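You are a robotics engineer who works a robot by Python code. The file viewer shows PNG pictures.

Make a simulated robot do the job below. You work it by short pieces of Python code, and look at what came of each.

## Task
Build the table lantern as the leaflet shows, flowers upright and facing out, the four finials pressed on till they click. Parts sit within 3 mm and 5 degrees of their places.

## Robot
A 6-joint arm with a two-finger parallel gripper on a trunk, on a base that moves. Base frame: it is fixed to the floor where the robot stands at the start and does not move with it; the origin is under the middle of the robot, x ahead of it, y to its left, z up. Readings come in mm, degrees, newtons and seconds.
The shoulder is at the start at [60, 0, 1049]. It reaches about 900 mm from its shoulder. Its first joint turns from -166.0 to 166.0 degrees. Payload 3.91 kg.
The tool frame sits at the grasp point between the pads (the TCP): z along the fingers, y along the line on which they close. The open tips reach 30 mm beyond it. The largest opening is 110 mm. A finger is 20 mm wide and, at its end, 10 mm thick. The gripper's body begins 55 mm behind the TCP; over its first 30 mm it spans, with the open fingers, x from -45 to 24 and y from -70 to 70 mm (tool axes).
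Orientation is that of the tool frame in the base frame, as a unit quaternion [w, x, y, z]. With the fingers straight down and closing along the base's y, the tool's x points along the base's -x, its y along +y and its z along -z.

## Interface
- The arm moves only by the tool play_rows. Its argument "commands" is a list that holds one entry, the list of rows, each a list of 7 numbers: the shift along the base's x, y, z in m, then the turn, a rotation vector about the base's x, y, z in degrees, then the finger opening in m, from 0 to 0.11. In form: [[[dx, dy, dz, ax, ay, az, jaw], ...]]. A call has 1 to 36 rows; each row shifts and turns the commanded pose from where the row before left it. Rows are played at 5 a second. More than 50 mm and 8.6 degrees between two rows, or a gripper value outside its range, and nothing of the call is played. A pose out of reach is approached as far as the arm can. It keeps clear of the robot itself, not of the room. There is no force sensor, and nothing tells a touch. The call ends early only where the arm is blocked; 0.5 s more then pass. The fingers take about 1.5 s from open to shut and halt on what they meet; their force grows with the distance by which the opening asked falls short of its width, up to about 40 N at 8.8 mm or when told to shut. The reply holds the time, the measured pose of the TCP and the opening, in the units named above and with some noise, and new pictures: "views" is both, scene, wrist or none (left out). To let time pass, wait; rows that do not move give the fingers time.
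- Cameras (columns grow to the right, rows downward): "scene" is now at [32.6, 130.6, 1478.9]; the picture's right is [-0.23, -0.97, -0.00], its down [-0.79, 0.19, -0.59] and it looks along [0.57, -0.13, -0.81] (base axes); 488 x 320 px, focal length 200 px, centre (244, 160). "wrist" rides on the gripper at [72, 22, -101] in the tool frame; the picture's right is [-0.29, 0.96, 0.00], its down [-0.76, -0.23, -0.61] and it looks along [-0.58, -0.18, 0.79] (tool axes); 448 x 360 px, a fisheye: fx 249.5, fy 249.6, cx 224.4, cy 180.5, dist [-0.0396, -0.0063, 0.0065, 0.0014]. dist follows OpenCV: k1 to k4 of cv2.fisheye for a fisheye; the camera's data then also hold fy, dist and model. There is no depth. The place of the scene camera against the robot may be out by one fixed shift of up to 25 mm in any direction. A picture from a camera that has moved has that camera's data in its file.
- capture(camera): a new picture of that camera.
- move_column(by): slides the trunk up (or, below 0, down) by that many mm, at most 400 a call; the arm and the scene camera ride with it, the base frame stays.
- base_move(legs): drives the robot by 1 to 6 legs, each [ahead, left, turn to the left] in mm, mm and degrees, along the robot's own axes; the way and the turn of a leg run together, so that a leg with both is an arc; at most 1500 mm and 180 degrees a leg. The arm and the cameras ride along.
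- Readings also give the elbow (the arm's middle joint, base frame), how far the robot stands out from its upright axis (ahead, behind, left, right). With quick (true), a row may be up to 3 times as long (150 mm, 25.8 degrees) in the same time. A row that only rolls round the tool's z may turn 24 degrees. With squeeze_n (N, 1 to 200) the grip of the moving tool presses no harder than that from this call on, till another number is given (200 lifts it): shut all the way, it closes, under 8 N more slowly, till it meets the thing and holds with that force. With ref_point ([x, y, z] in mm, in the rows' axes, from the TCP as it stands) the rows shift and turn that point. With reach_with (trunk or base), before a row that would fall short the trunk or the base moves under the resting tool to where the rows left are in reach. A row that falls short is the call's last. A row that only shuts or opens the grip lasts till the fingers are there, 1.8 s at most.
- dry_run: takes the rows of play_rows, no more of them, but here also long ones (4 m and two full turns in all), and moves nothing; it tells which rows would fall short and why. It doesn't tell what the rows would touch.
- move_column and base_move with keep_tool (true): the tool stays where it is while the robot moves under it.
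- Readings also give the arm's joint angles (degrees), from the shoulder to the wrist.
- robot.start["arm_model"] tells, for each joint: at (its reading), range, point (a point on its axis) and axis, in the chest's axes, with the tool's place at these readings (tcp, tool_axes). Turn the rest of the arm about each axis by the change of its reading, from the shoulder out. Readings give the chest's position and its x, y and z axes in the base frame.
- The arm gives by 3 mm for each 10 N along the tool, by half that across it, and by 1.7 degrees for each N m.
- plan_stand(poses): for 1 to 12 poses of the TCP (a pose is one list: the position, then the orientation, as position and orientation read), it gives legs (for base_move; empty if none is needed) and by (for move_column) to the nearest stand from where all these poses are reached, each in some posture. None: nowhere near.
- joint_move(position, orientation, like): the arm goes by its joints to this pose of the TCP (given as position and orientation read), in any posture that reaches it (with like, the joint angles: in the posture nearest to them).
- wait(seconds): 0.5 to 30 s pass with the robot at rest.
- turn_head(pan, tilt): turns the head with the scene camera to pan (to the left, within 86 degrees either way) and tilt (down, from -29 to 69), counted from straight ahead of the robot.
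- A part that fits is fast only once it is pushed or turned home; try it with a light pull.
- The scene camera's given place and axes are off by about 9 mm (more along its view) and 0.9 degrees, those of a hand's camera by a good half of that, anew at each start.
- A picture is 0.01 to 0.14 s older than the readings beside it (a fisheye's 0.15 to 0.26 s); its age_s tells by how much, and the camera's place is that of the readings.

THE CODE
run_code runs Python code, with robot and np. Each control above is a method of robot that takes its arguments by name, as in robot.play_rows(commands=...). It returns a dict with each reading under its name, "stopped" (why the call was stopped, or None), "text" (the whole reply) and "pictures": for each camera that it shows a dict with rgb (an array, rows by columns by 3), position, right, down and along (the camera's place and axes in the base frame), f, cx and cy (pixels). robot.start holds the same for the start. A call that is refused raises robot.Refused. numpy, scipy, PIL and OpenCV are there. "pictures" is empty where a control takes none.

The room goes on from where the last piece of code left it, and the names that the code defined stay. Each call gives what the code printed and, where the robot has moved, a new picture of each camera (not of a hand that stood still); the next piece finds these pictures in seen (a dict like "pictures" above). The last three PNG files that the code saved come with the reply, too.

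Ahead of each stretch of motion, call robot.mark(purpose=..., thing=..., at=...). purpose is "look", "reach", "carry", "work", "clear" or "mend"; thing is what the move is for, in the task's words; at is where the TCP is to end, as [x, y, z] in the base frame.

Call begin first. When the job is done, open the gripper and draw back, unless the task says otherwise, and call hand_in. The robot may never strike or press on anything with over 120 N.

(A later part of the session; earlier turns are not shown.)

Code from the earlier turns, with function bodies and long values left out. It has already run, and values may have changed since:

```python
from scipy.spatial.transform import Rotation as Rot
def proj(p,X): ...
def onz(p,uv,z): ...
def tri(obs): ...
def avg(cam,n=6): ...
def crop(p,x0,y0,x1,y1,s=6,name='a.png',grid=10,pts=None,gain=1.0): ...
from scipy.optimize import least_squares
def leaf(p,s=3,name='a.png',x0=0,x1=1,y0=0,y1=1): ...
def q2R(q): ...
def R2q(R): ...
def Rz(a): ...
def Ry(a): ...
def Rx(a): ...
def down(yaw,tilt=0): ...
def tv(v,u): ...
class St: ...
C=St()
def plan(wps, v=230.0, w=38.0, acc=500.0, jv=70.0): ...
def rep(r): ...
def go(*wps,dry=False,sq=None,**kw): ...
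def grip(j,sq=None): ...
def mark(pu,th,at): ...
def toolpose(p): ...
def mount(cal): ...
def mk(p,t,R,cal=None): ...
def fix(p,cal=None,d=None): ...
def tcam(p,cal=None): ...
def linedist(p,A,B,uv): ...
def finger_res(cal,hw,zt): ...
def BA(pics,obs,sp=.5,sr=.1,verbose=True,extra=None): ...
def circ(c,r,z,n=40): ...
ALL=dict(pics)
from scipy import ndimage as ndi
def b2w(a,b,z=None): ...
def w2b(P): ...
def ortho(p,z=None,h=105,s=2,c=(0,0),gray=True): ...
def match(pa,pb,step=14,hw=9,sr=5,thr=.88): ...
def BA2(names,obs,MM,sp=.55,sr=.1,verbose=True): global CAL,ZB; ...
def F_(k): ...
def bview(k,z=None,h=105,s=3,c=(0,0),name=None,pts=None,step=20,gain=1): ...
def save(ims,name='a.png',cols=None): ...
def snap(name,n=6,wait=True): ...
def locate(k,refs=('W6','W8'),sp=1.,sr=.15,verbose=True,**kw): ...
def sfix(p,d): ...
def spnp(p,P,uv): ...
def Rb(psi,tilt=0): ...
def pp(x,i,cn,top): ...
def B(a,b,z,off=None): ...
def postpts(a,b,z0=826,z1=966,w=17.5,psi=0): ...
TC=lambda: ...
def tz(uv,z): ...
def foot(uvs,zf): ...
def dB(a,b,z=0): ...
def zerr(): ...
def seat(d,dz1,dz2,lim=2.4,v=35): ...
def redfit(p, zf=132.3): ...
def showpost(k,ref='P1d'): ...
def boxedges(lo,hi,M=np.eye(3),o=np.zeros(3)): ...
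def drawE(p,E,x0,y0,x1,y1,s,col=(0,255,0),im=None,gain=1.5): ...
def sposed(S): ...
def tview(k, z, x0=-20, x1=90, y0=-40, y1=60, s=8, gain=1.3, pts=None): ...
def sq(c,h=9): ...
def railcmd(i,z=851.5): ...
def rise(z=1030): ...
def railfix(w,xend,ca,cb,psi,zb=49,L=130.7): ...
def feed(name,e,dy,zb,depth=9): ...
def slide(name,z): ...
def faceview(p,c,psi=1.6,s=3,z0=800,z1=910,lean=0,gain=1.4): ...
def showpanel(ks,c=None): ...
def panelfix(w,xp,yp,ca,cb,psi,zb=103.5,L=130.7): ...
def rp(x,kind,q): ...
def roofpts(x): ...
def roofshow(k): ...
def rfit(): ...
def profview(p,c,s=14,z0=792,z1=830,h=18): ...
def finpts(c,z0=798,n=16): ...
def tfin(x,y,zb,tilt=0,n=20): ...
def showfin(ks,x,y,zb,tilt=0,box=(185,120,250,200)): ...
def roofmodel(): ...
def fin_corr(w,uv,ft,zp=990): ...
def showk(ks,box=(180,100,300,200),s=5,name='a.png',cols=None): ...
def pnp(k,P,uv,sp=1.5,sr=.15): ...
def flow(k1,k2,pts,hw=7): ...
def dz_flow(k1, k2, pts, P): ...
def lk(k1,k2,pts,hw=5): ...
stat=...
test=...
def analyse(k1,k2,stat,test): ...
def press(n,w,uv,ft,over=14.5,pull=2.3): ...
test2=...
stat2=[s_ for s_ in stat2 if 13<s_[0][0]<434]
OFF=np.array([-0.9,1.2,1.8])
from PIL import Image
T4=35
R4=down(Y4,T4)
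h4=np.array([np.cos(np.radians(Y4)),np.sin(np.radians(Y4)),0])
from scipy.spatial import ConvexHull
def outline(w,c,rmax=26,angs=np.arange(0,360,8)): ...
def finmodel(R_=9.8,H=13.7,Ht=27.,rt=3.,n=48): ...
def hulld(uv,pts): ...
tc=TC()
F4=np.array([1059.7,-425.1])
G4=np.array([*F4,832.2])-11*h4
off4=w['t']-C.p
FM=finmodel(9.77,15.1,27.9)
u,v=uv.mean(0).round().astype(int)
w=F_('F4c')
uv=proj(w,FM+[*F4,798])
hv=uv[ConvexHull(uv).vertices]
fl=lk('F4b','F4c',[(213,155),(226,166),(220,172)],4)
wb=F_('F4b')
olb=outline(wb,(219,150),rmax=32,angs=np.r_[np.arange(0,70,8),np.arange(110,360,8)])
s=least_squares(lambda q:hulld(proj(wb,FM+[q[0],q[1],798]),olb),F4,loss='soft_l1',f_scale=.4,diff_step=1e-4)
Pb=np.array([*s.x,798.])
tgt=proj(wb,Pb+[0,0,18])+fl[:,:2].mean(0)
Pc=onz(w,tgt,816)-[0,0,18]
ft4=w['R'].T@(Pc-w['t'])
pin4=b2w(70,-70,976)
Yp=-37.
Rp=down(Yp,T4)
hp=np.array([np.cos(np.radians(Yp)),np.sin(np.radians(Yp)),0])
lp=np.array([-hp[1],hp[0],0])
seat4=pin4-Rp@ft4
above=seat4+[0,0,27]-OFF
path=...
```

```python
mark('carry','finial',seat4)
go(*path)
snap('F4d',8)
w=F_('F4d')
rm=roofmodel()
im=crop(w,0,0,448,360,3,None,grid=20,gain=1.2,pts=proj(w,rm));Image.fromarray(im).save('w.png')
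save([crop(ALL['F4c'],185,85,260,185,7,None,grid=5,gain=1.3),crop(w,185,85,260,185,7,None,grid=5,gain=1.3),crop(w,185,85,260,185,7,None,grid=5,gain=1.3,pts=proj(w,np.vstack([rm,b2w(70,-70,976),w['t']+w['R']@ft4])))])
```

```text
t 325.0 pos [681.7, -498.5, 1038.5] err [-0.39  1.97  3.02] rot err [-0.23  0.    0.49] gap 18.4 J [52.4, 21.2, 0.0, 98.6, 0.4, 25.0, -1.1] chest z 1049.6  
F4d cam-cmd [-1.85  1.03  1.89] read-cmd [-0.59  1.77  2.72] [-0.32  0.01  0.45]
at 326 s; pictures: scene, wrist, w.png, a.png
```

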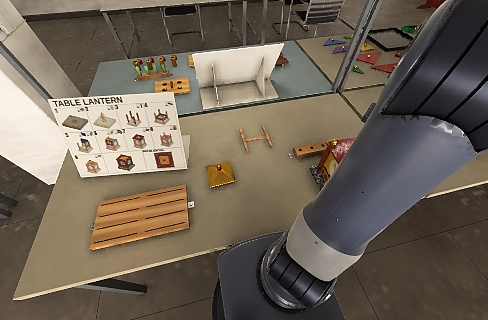

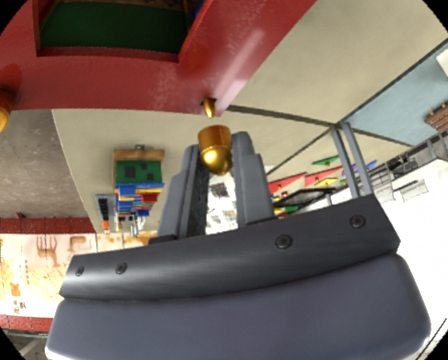

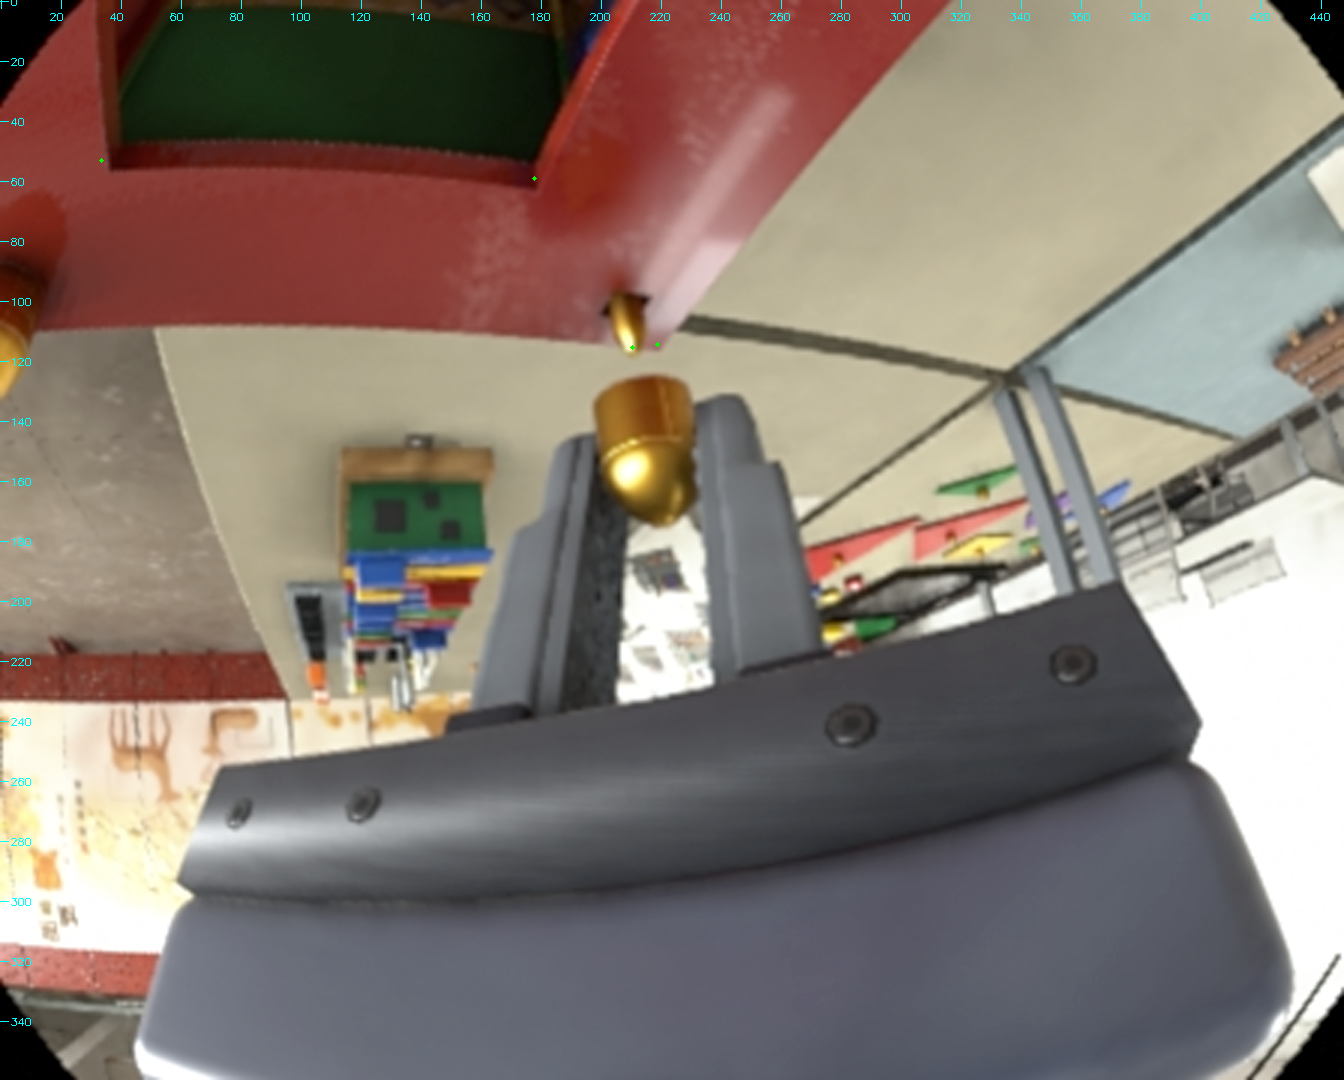

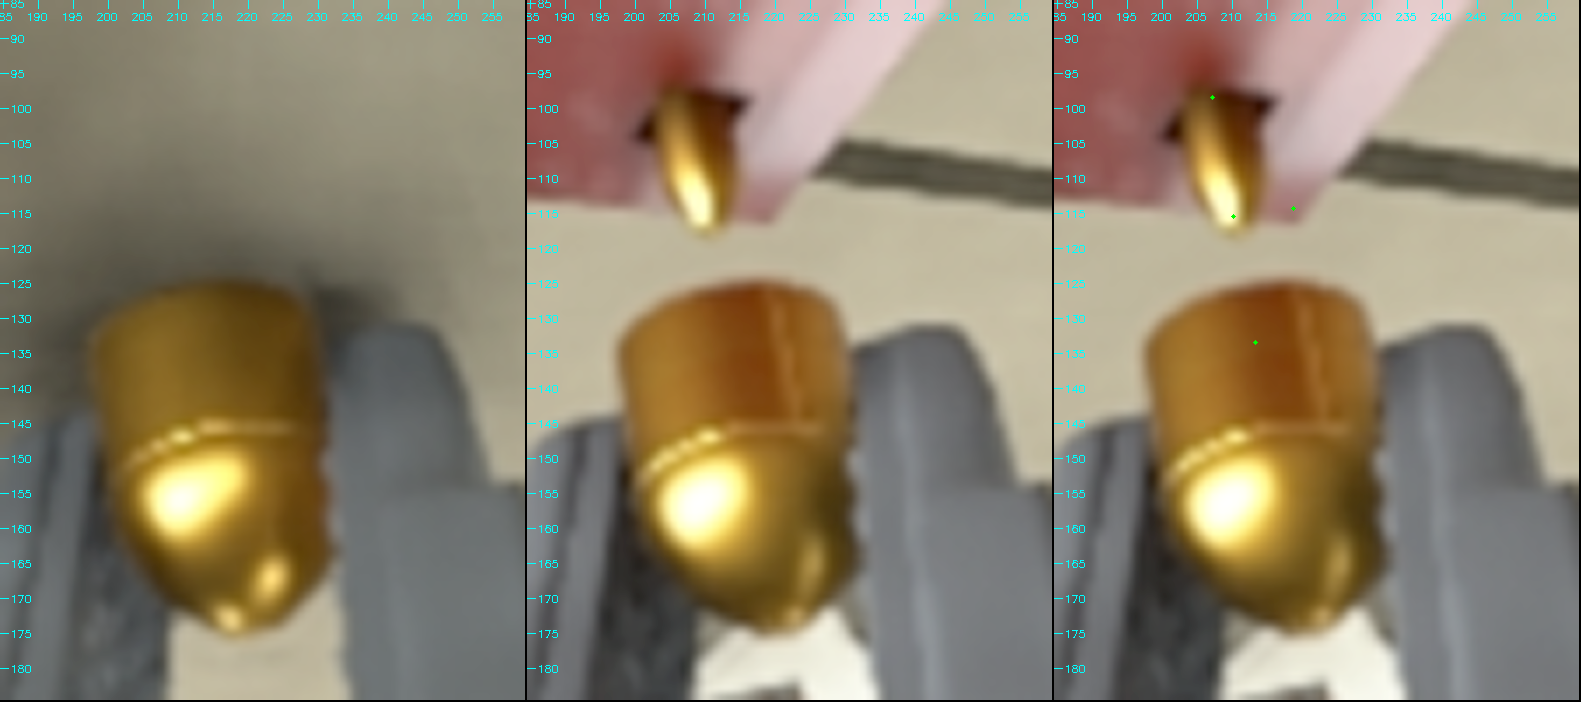

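```python
save([crop(w,20,40,55,70,12,None,grid=5,gain=1.5),crop(w,160,45,195,75,12,None,grid=5,gain=1.5),crop(w,195,90,230,122,12,None,grid=5,gain=1.5)])
obs=[((-40,-40),(36.3,55.8)),((40,-40),(178.6,62.2)),((86,-86),(219.6,116.5)),((70,-70),(208.4,100.8))]
for z in(976,977,977.5,978):
    print(z,[np.round(w2b(onz(w,uv,z)),1) for _,uv in obs])
print(w2b(w['t']+w['R']@ft4),(w['t']+w['R']@ft4)[2])
```

```text
976 [array([-38.5, -42.1]), array([ 41.3, -42.2]), array([ 87.9, -88.5]), array([ 71.9, -72.2])]
977 [array([-38.1, -41.2]), array([ 41. , -41.3]), array([ 87.1, -87.2]), array([ 71.2, -71.1])]
977.5 [array([-37.8, -40.8]), array([ 40.8, -40.9]), array([ 86.7, -86.5]), array([ 70.9, -70.5])]
978 [array([-37.6, -40.4]), array([ 40.6, -40.4]), array([ 86.3, -85.9]), array([ 70.6, -69.9])]
[ 69.77 -69.84] 1003.5337581193756
at 326 s; pictures: a.png
```

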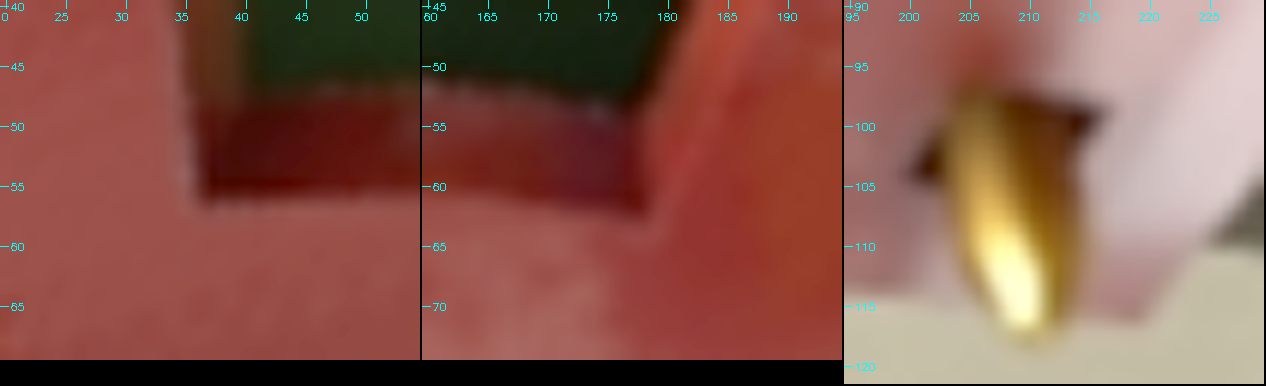

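```python
def outl2(w,c,angs,rmin=10,rmax=30):
    im=w['rgb'].astype(float);g=(im[...,0]-im[...,2])/(im[...,0]+im[...,2]+1);bl=im[...,2];o=[]
    for a in np.radians(angs):
        rs=np.arange(rmin,rmax,.1);xs=c[0]+rs*np.cos(a);ys=c[1]+rs*np.sin(a)
        pr=ndi.map_coordinates(bl,[ys,xs],order=3);gg=ndi.map_coordinates(g,[ys,xs],order=1)
        idx=np.where(gg>.4)[0]
        if not len(idx): continue
        i0=idx[-1];d=ndi.gaussian_filter1d(pr,5,order=1);lo,hi=max(i0-15,0),min(i0+20,len(d));i=lo+np.argmax(d[lo:hi]);o.append((xs[i],ys[i]))
    return np.array(o)
old=outl2(w,(215,148),np.r_[np.arange(200,315,4),np.arange(58,104,5)])
up_t=R4.T@np.array([0,0,1.])
Rt=R4.T
for Rr_ in (9.6,9.77,10.):
    M_=finmodel(Rr_,15.1*Rr_/9.77,27.4*Rr_/9.77)@Rt.T
    s=least_squares(lambda q:hulld(proj(tc,M_+q),old),ft4,loss='soft_l1',f_scale=.3,diff_step=1e-3);print(Rr_,s.x,np.sqrt(np.mean(s.fun**2)),'fwd,left,up',(Rp@(s.x-ft4))@np.c_[hp,lp,[0,0,1]])
uv=proj(tc,finmodel(9.77,15.1,27.4)@Rt.T+ft4);hv=uv[ConvexHull(uv).vertices]
save([crop(w,190,115,245,180,10,None,grid=5,gain=1.2,pts=old),crop(w,190,115,245,180,10,None,grid=5,gain=1.2,pts=hv)])
# the same size measure on finials of known distance
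for k in('F3a','F3c','F2b','F2c','F1b'):
    print(k,F_(k)['t'],ALL[k]['gap'])
showk(['F3a','F3c','F2c','F3t'],box=(170,90,270,200),s=4,name='b.png')
```

```text
9.6 [12.73  0.1  30.07] 0.28824571470630206 fwd,left,up [-3.9   0.84  2.35]
9.77 [11.66 -0.33 32.36] 0.2882790480661872 fwd,left,up [-1.71  0.41  1.08]
10.0 [10.22 -0.9  35.45] 0.2882346295880654 fwd,left,up [ 1.25 -0.16 -0.62]
F3a [899.52  84.5  866.71] 31.8
F3c [898.46  80.51 831.54] 18.9
F2b [841.95  53.03 832.06] 29.0
F2c [843.32  52.9  832.36] 18.8
F1b [ 512.36 -227.08  831.79] 30.0
at 326 s; pictures: a.png, b.png
```

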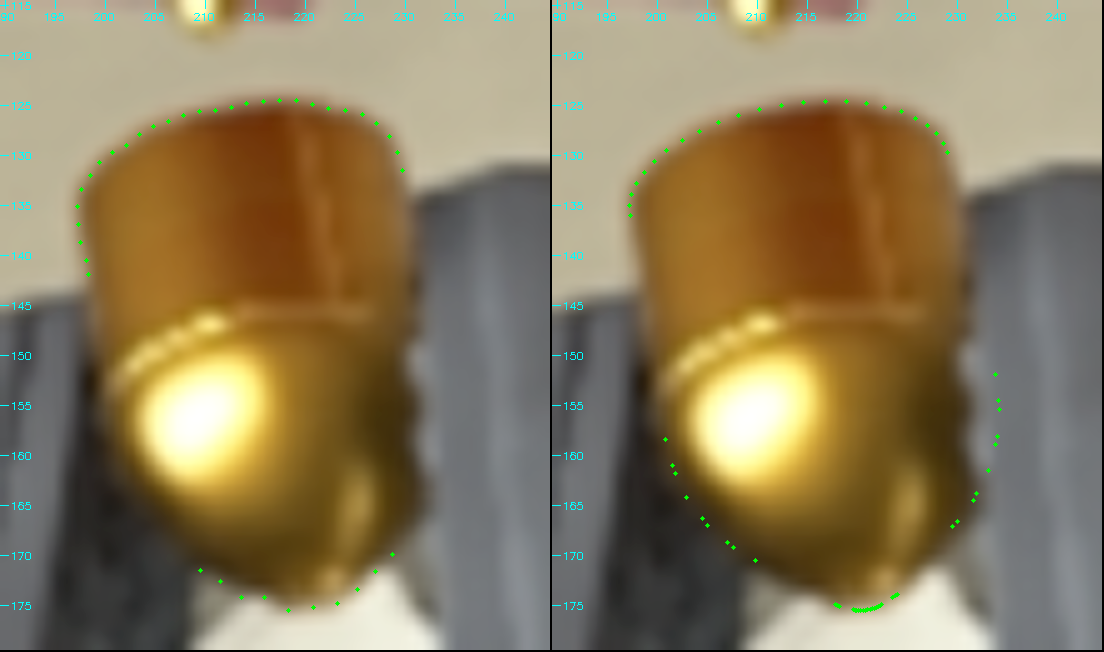

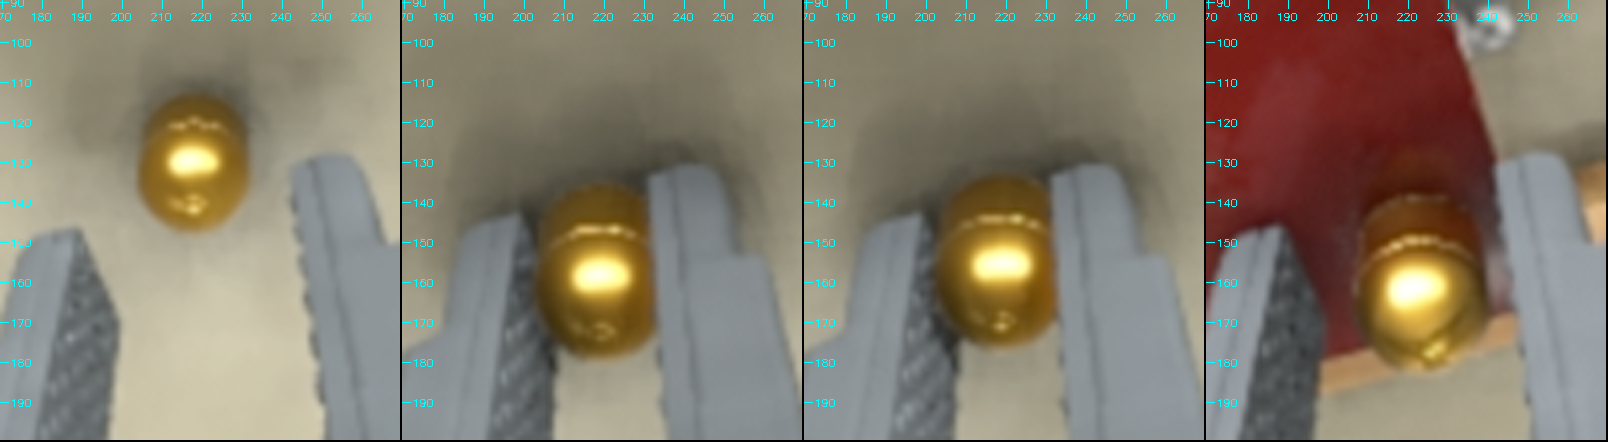

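```python
ims=[]
for k,c,an in(('F3a',(218,130),np.arange(0,360,8)),('F2b',(219,155),np.arange(0,360,8)),('F1b',(219,155),np.arange(0,360,8)),('F3c',(219,157),np.r_[np.arange(60,120,5),np.arange(225,300,5)]),('F2c',(219,155),np.r_[np.arange(60,120,5),np.arange(225,300,5)]),('F4b',(219,150),np.r_[np.arange(0,70,8),np.arange(110,360,8)]),('F4a',(217,108),np.r_[np.arange(0,70,8),np.arange(110,360,8)])):
    ww=F_(k);o=outl2(ww,c,an,8,32);P0=onz(ww,c,812)
    fixR=k in('F3c','F2c')
    f=lambda q:np.r_[hulld(proj(ww,finmodel(q[2],15.1,27.4)+[q[0],q[1],798]),o),(q[2]-9.77)*(10 if fixR else .01)]
    s=least_squares(f,[P0[0],P0[1],9.8],loss='soft_l1',f_scale=.3,diff_step=1e-4)
    print(k,s.x,np.sqrt(np.mean(s.fun**2)).round(2),'tool',ww['R'].T@(np.array([*s.x[:2],798])-ww['t']))
    ims.append(crop(ww,c[0]-28,c[1]-32,c[0]+28,c[1]+32,6,None,grid=5,pts=o))
save(ims,cols=4)
```

```text
F3a [899.41  82.82   9.65] 0.25 tool [ 0.58 -1.39 68.71]
F2b [842.58  51.46   9.35] 0.68 tool [ 0.   -1.58 34.07]
F1b [ 512.77 -228.05    9.45] 0.39 tool [ 0.12 -1.   33.79]
F3c [899.26  80.34   9.69] 0.32 tool [-0.8  -0.62 33.54]
F2c [842.9   52.08   9.6 ] 0.41 tool [ 0.62 -0.49 34.36]
F4b [1059.3  -424.9     9.84] 0.49 tool [10.83  0.94 34.41]
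F4a [1059.68 -425.08    9.77] 0.2 tool [12.28 -0.63 96.56]
at 326 s; pictures: a.png
```

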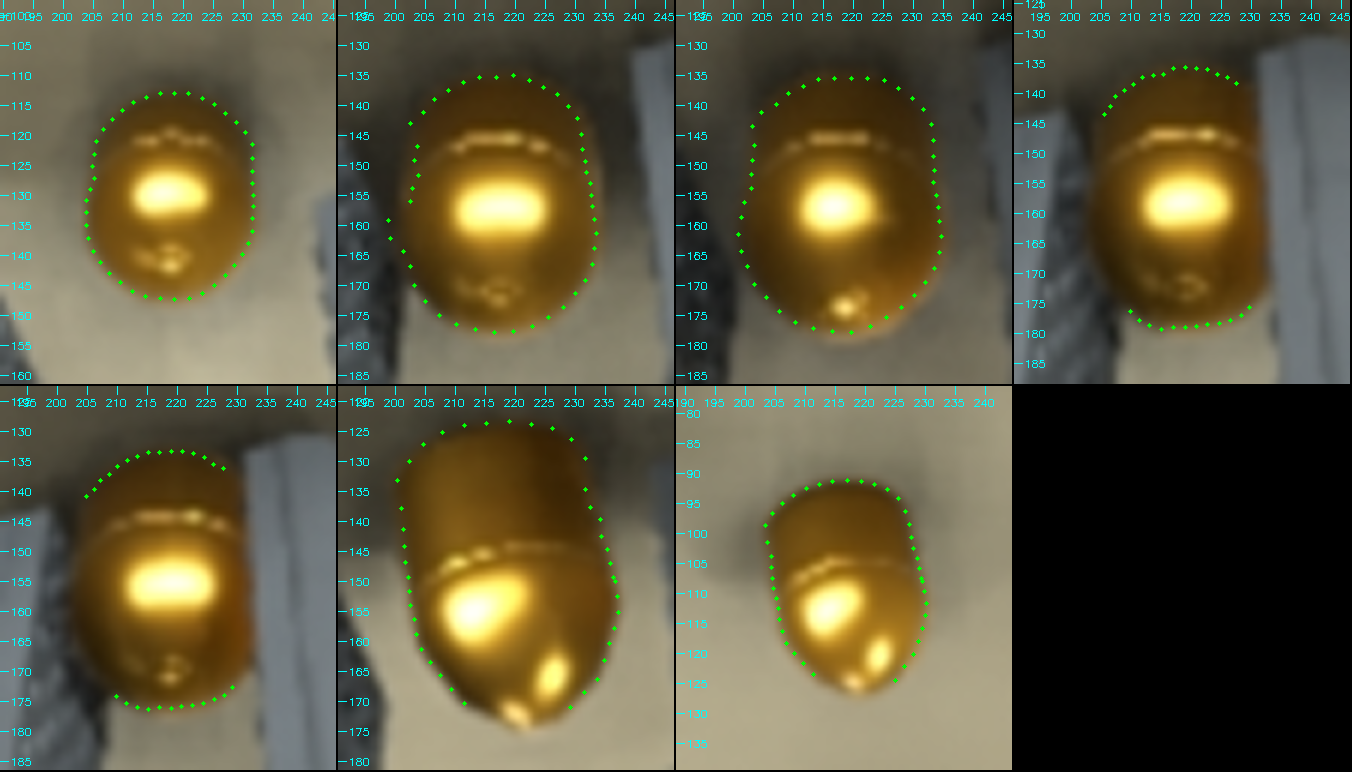

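```python
p4=C.p+1.8*hp+0.1*lp
mark('carry','finial',seat4+[0,0,2])
go(dict(p=p4+[0,0,-7],r=2,v=50),dict(p=p4+[0,0,-20.5],v=30))
snap('F4e',8)
showk(['F4d','F4e'],box=(185,95,255,185),s=9)
```

```text
t 326.6 pos [682.8, -499.6, 1018.5] err [-0.79  1.87  3.52] rot err [-0.23  0.    0.49] gap 18.4 J [52.4, 23.6, 0.0, 99.4, 0.5, 21.8, -1.1] chest z 1049.6  
F4e cam-cmd [-1.13  1.68  2.76] read-cmd [-0.99  1.87  3.62] [-0.3   0.01  0.34]
at 327 s; pictures: scene, wrist, a.png
```

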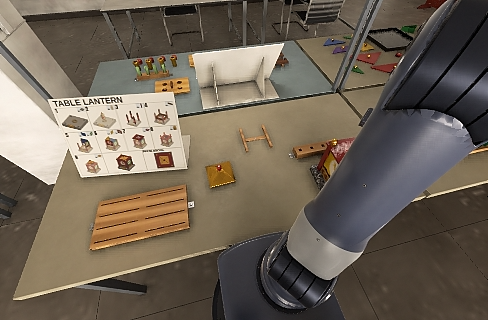

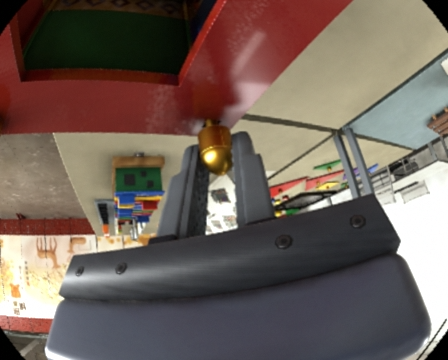

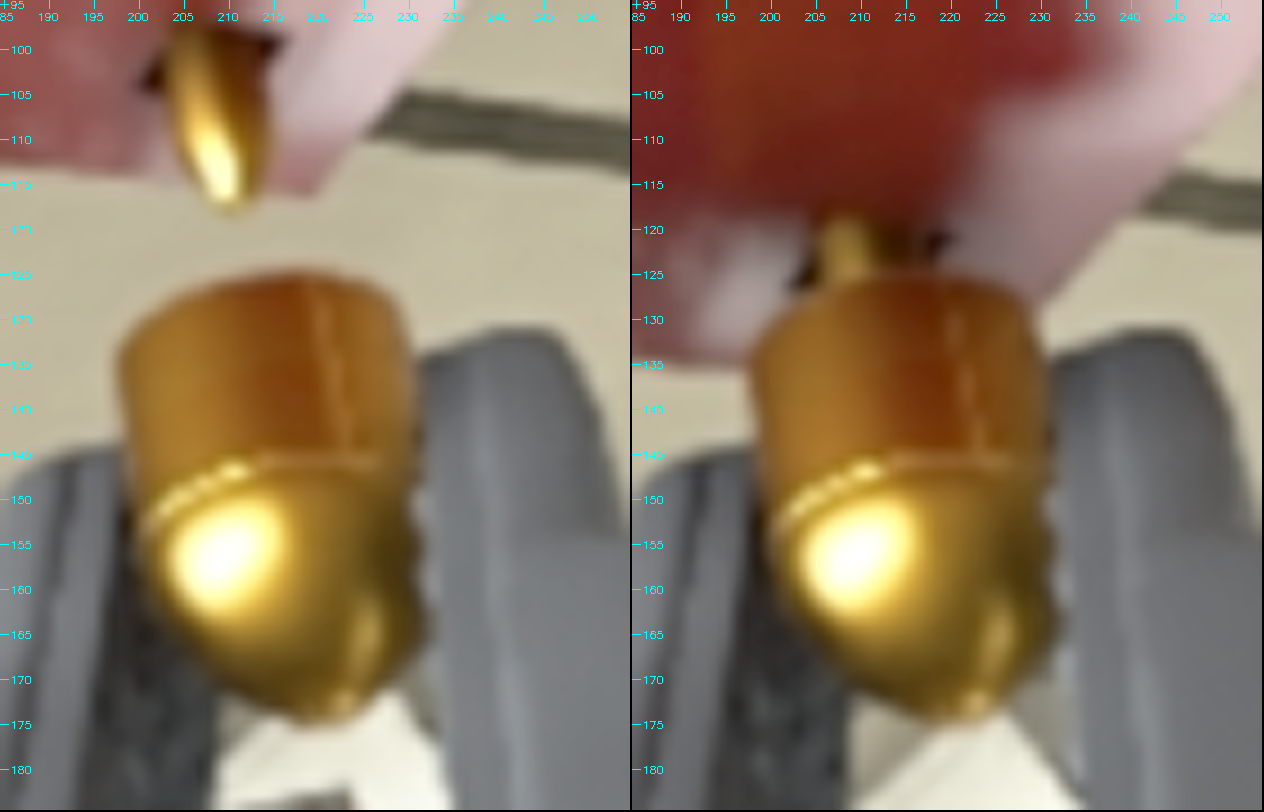

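```python
p4=C.p.copy();print(p4)
mark('work','finial',seat4+[0,0,1.5])
go(dict(p=p4+[0,0,-6.5],v=24))
snap('F4f',6)
go(dict(p=p4+[0,0,-17]+3*hp,v=24))
snap('F4g',6)
showk(['F4e','F4f','F4g'],box=(185,105,250,185),s=9)
for k in('F4d','F4e','F4f','F4g'): print(k,ALL[k]['raw'][0],ALL[k]['raw'][0]-ALL[k]['cmd'][0])
```

```text
[ 683.59 -501.47 1014.98]
t 327.8 pos [682.5, -500.4, 1010.4] err [-1.09  1.07  1.92] rot err [-0.37 -0.07  0.47] gap 18.4 J [52.4, 24.2, 0.0, 100.1, 0.4, 20.4, -1.0] chest z 1049.6  
F4f cam-cmd [-0.89  1.12  2.97] read-cmd [-0.89  0.87  1.52] [-0.39  0.11  0.4 ]
t 329.3 pos [685.7, -501.0, 1010.8] err [-0.28  2.28 12.82] rot err [-0.67 -0.62  0.42] gap 18.4 J [52.5, 24.9, 0.0, 99.6, 0.7, 19.6, -1.3] chest z 1048.6  
F4g cam-cmd [-1.71 -0.64 12.52] read-cmd [-0.28  2.38 12.82] [-0.65 -0.43  0.27]
F4d [ 680.87 -499.07 1037.78] [-1.22  1.4   2.3 ]
F4e [ 682.53 -499.69 1018.17] [-1.06  1.78  3.19]
F4f [ 682.7  -500.48 1010.73] [-0.89  0.99  2.24]
F4g [ 684.99 -502.41 1010.65] [-1.    0.87 12.67]
at 330 s; pictures: scene, wrist, a.png
```

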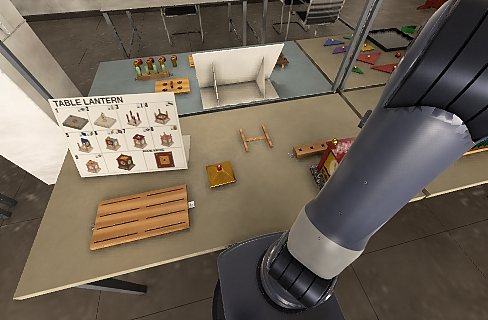

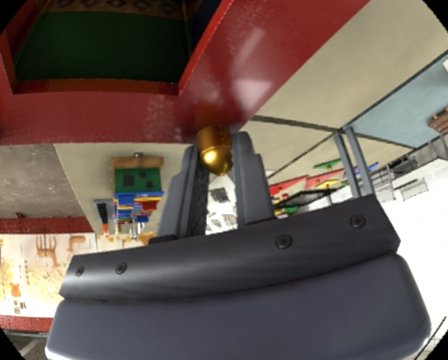

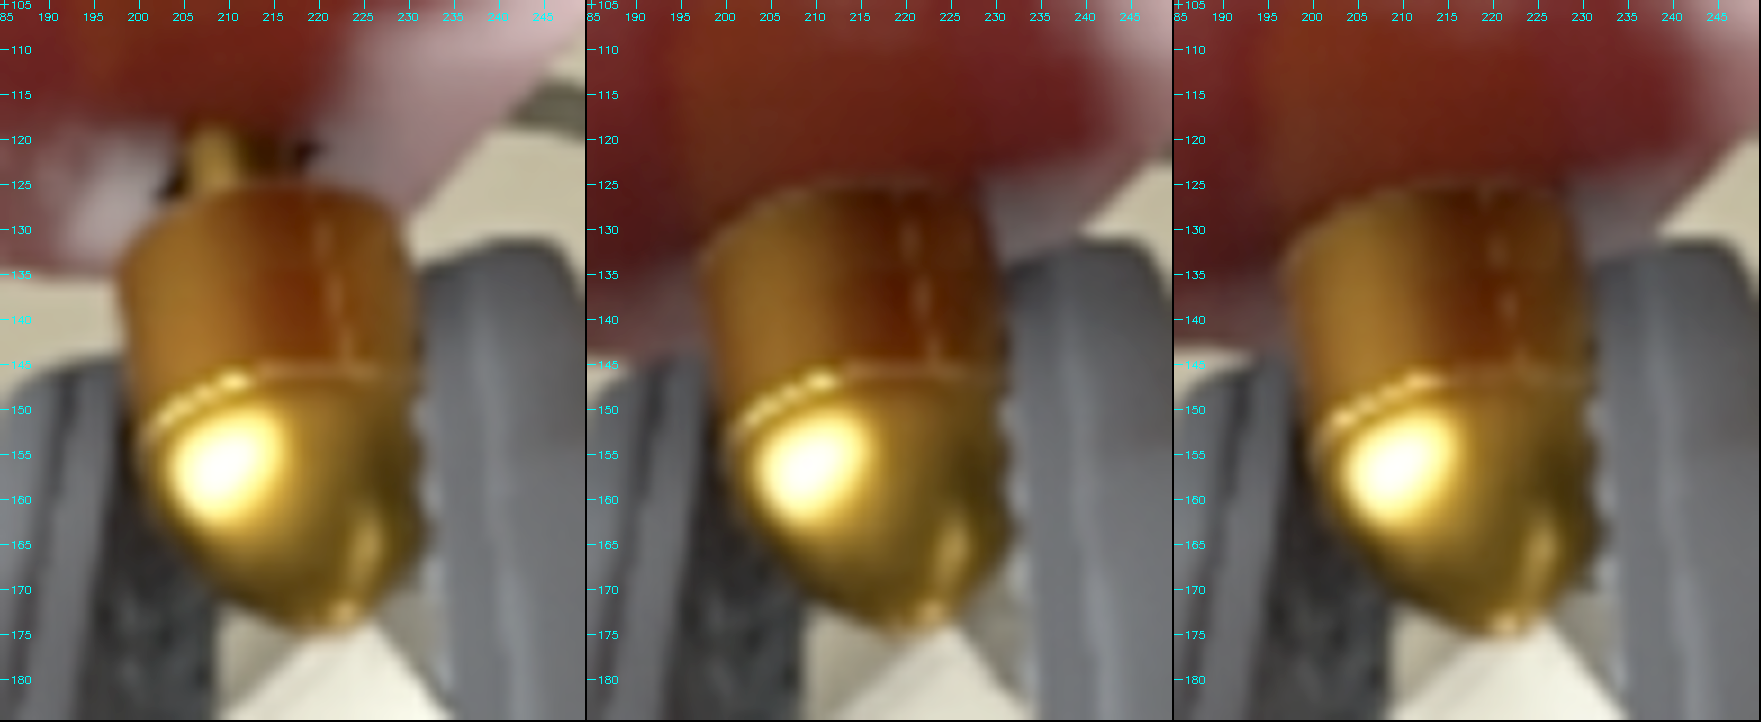

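```python
showk(['F4f','F4g'],box=(0,0,448,260),s=3,cols=1)
pts=[(14,94),(178,95),(140,162),(160,170),(120,170),(333,128),(345,125),(440,122),(53,146),(250,113),(170,15),(215,158)]
print(np.c_[pts,lk('F4f','F4g',[(min(p[0],440),p[1]) for p in pts],5)])
```

```text
[[ 14.    94.    -3.3    1.09   0.02   0.02]
 [178.    95.    -1.88   0.24   0.2    0.29]
 [140.   162.    -1.41  -1.46   0.1    0.09]
 [160.   170.    -1.33  -2.43   0.06   0.08]
 [120.   170.    -1.24  -1.65   0.06   0.05]
 [333.   128.    -0.35  -2.93   0.2    0.04]
 [345.   125.    -0.28  -3.13   0.13   0.09]
 [440.   122.     0.    -2.84   0.05   0.05]
 [ 53.   146.    -1.24   0.46   0.08   0.07]
 [250.   113.    -0.05  -2.44   0.16   0.13]
 [170.    15.    -2.35  -3.35   0.07   0.04]
 [215.   158.     0.04   0.08   0.02   0.02]]
at 330 s; pictures: a.png
```

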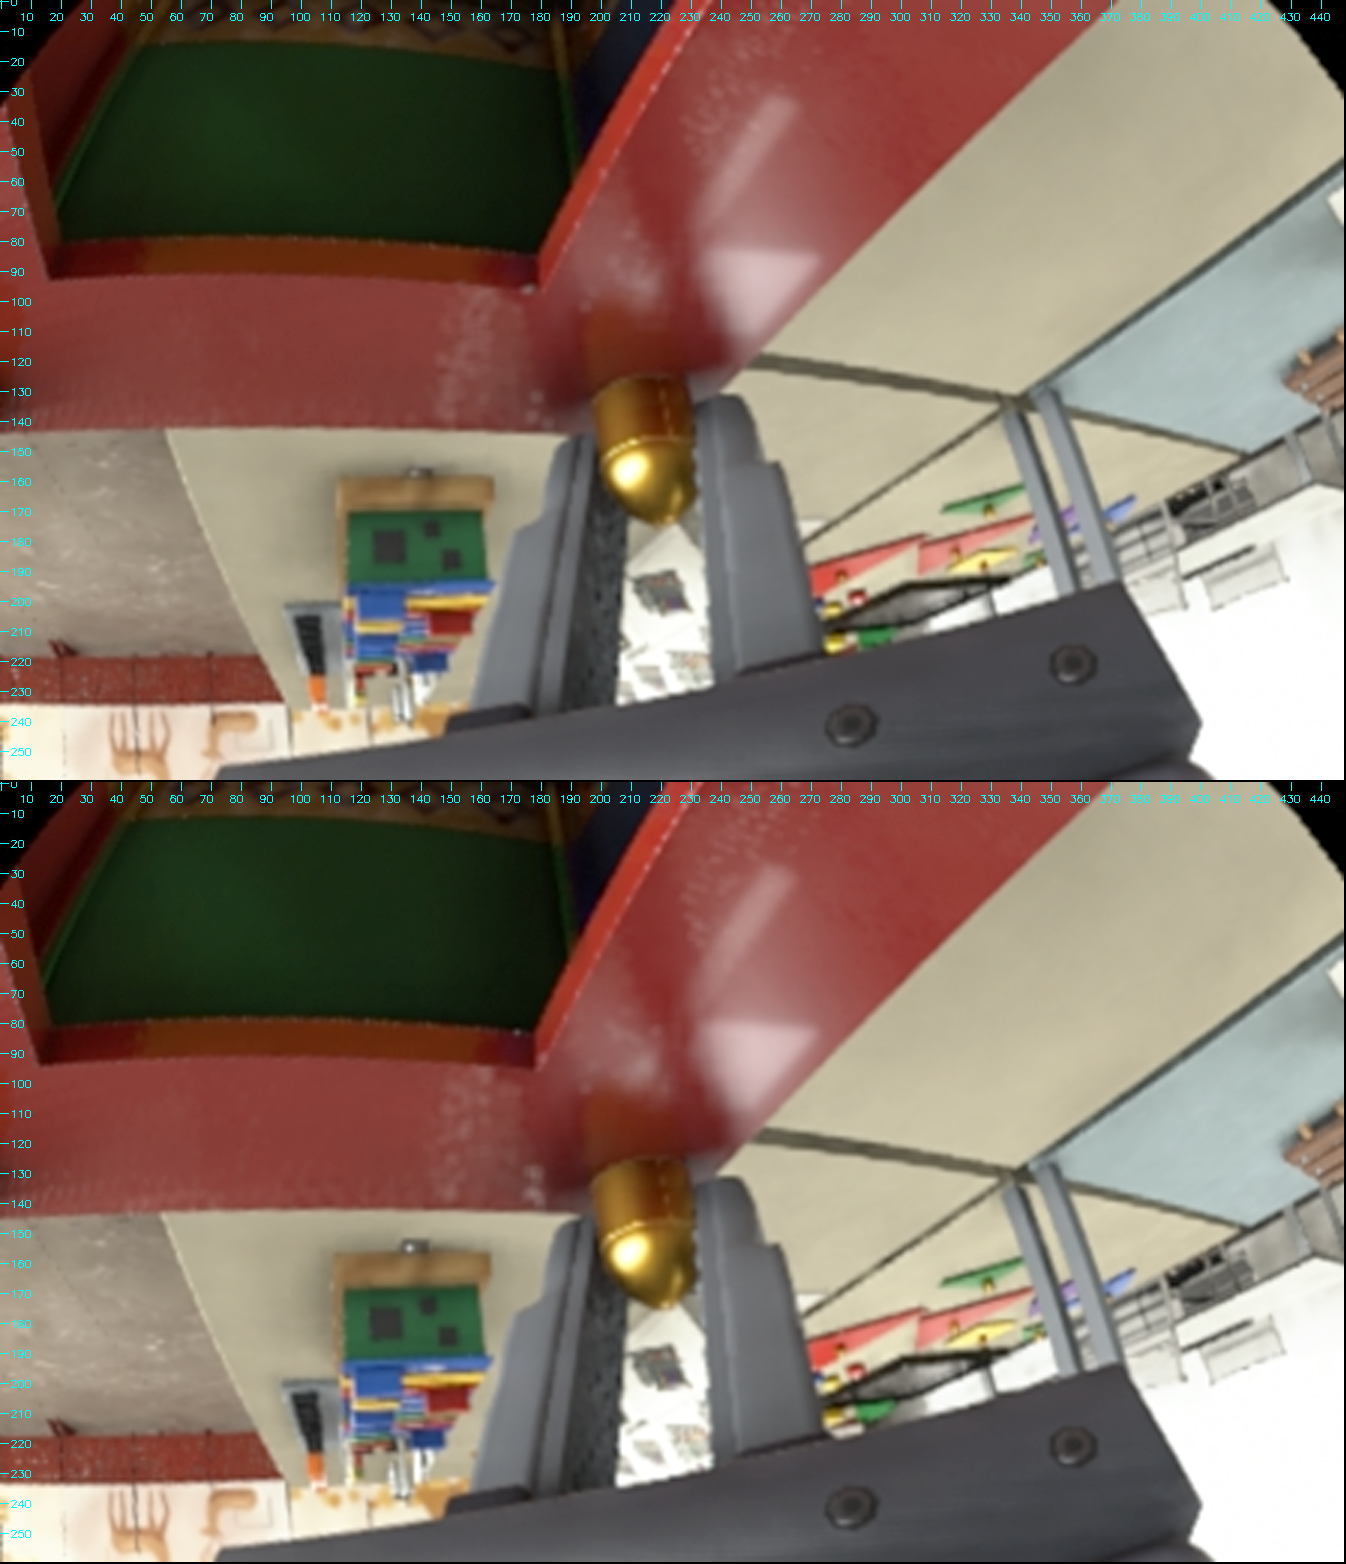

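```python
n4=p4+[0,0,-7.2]
go(dict(p=n4,v=28))
grip(0,sq=2)
snap('F4h',8)
go(dict(p=n4+[0,0,4.3],v=15))
snap('F4i',8)
stat4=[((138,157),815),((120,168),815),((160,166),815),((333,133),800),((350,131),800),((432,125),815),((330,167),805),((281,192),805),((105,203),805),((20,215),0),((45,243),300),((392,166),400),((128,182),830)]
test4=[('openFR',(16,92),977.5),('openBR',(179,95),977.5),('edgeR',(100,142),977.5),('edgeR2',(30,143),977.5),('edgeB',(290,72),977.5),('rail',(120,15),850),('fin4',(212,156),995)]
analyse('F4h','F4i',stat4,test4)
showk(['F4f','F4h','F4i'],box=(175,95,260,185),s=7)
```

```text
t 330.8 pos [682.6, -500.8, 1009.9] err [-0.99  0.67  2.12] rot err [-0.27 -0.22  0.41] gap 18.4 J [52.5, 24.3, 0.0, 100.0, 0.8, 20.2, -1.3] chest z 1047.5  
t 332.2 pos [682.8, -501.4, 1010.7] err [-0.79  0.07  2.92] rot err [0.07 0.02 0.34] gap 19.1 J [52.6, 24.4, 0.0, 99.7, 1.1, 21.0, -1.6] chest z 1047.8  
F4h cam-cmd [-0.87  0.9   3.3 ] read-cmd [-0.79  0.07  2.92] [0.15 0.2  0.33]
t 333.4 pos [682.6, -500.6, 1012.5] err [-0.99  0.87  0.42] rot err [0.22 0.35 0.23] gap 19.1 J [52.5, 24.2, 0.0, 99.5, 0.8, 21.7, -1.3] chest z 1047.6  
F4i cam-cmd [-1.83 -0.13  1.2 ] read-cmd [-0.89  0.87  0.62] [0.22 0.42 0.2 ]
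F4h F4i hand moved [0.16 0.29 1.41 0.11 0.2  0.01] +- [0.14 0.2  0.23] rms 1.6
   openFR flow [ 0.9  -1.67] if still [ 1.03 -2.56] resid [-0.13  0.88] +- [0.02 0.03] per mm up [-0.62  1.69]
   openBR flow [-0.25 -0.93] if still [-0.69 -2.06] resid [0.43 1.13] +- [0.05 0.08] per mm up [0.16 1.6 ]
   edgeR flow [-9.2  -0.52] if still [-0.07 -2.  ] resid [-9.13  1.48] +- [0.29 0.02] per mm up [-0.09  1.48]
   edgeR2 flow [ 6.39 -1.08] if still [ 0.41 -2.22] resid [5.99 1.14] +- [0.17 0.04] per mm up [-0.28  1.49]
   edgeB flow [-4.64  3.32] if still [-1.61 -1.83] resid [-3.03  5.15] +- [0.18 0.19] per mm up [0.69 1.48]
   rail flow [0.18 0.17] if still [ 0.36 -0.22] resid [-0.18  0.39] +- [0.07 0.01] per mm up [-0.14  0.52]
   fin4 flow [-0.   -0.16] if still [-0.89 -2.06] resid [0.88 1.89] +- [0.01 0.01] per mm up [0.28 1.62]
at 334 s; pictures: scene, wrist, a.png
```

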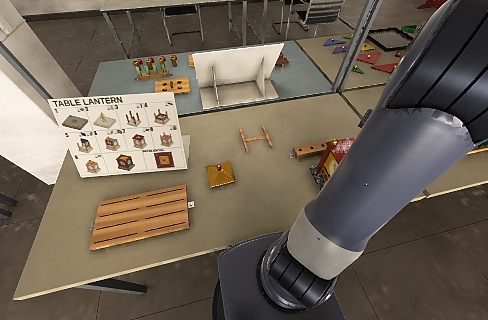

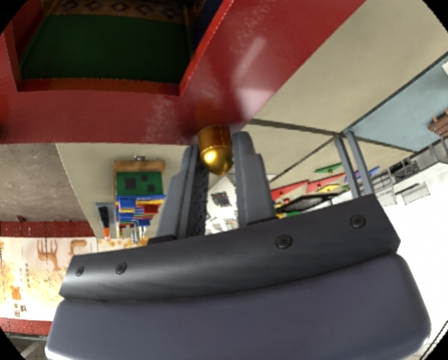

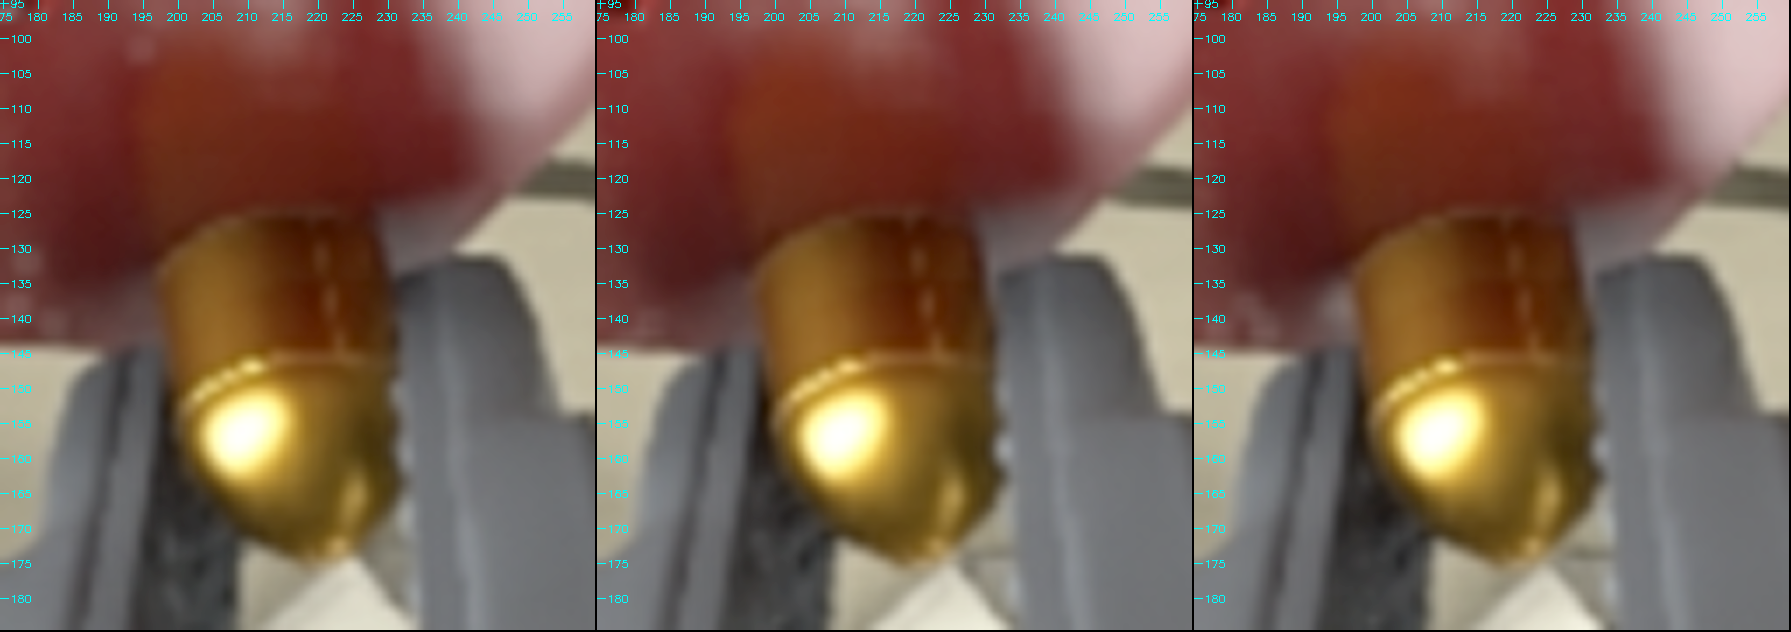

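```python
for k in ['F1d','F1e','F1i','F1j','F1k','F2d','F2i','F2k','F2l','F3t']:
    print(k,ALL[k]['cmd'][0],ALL[k]['raw'][0],w2b(ALL[k]['raw'][0]),ALL[k]['gap'],np.round(np.degrees(Rot.from_matrix(ALL[k]['cmd'][1]@Rb(0).T).as_rotvec()),1))
print(stat,test,stat2,test2,sep='\n')
showk(['F1k','F2l'],box=(0,0,448,260),s=3,cols=1)
```

```text
F1d [ 554.13 -539.88 1054.5 ] [ 554.78 -539.62 1055.07] [-68.58 -71.13] 18.9 [0. 0. 0.]
F1e [ 552.78 -539.29 1016.13] [ 552.29 -539.04 1017.53] [-70.87 -69.98] 18.9 [0. 0. 0.]
F1i [ 552.78 -539.29  996.13] [ 551.82 -539.16 1011.63] [-71.35 -69.99] 18.9 [0. 0. 0.]
F1j [ 552.78 -539.29 1009.2 ] [ 551.02 -538.84 1011.13] [-72.06 -69.5 ] 18.9 [0. 0. 0.]
F1k [ 552.78 -539.29 1011.2 ] [ 552.53 -538.51 1013.26] [-70.51 -69.53] 18.9 [0. 0. 0.]
F2d [ 521.52 -403.63 1054.4 ] [ 520.52 -402.08 1055.24] [-69.93  70.61] 18.8 [0. 0. 0.]
F2i [ 520.85 -403.56  996.46] [ 520.53 -401.89 1008.95] [-69.88  70.79] 18.8 [0. 0. 0.]
F2k [ 520.85 -403.56 1009.75] [ 520.35 -402.4  1011.66] [-70.17  70.33] 18.7 [0. 0. 0.]
F2l [ 520.85 -403.56 1012.35] [ 520.77 -402.14 1013.23] [-69.71  70.49] 18.7 [0. 0. 0.]
F3t [ 656.33 -372.01 1006.  ] [ 655.27 -370.98 1008.59] [68.36 69.54] 31.9 [0. 0. 0.]
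[((197, 72), 828), ((203, 83), 828), ((245, 58), 828), ((248, 66), 828), ((302, 50), 828), ((318, 46), 828), ((340, 43), 828), ((235, 70), 828), ((431, 186), 812), ((420, 222), 812), ((402, 212), 800), ((76, 113), 798), ((50, 203), 820), ((88, 222), 820), ((30, 245), 850)]
[('roofFR', (190, 131), 974), ('roofFL', (418, 84), 974), ('openNR', (277, 174), 976), ('openNL', (375, 149), 976), ('pinFL', (412, 107), 982), ('footFR', (211, 81), 828), ('footFR2', (224, 78), 828), ('rail', (240, 83), 845), ('flower', (285, 94), 905), ('groove', (229, 114), 940)]
[((100, 110), 828), ((108, 108), 828), ((136, 94), 828), ((138, 101), 828), ((186, 73), 828), ((189, 83), 828), ((198, 76), 828), ((218, 69), 828), ((233, 60), 828), ((234, 97), 828), ((245, 112), 828), ((301, 203), 805), ((27, 143), 798), ((422, 178), 808), ((386, 206), 812), ((412, 236), 812), ((42, 250), 850)]
[('roofFL', (235, 120), 974), ('roofFR', (50, 184), 974), ('openNR', (112, 215), 976), ('fin1', (57, 206), 995), ('footFL', (226, 77), 828), ('footFL2', (212, 80), 828), ('fin2', (218, 146), 990), ('flower', (143, 133), 905)]
at 334 s; pictures: a.png
```

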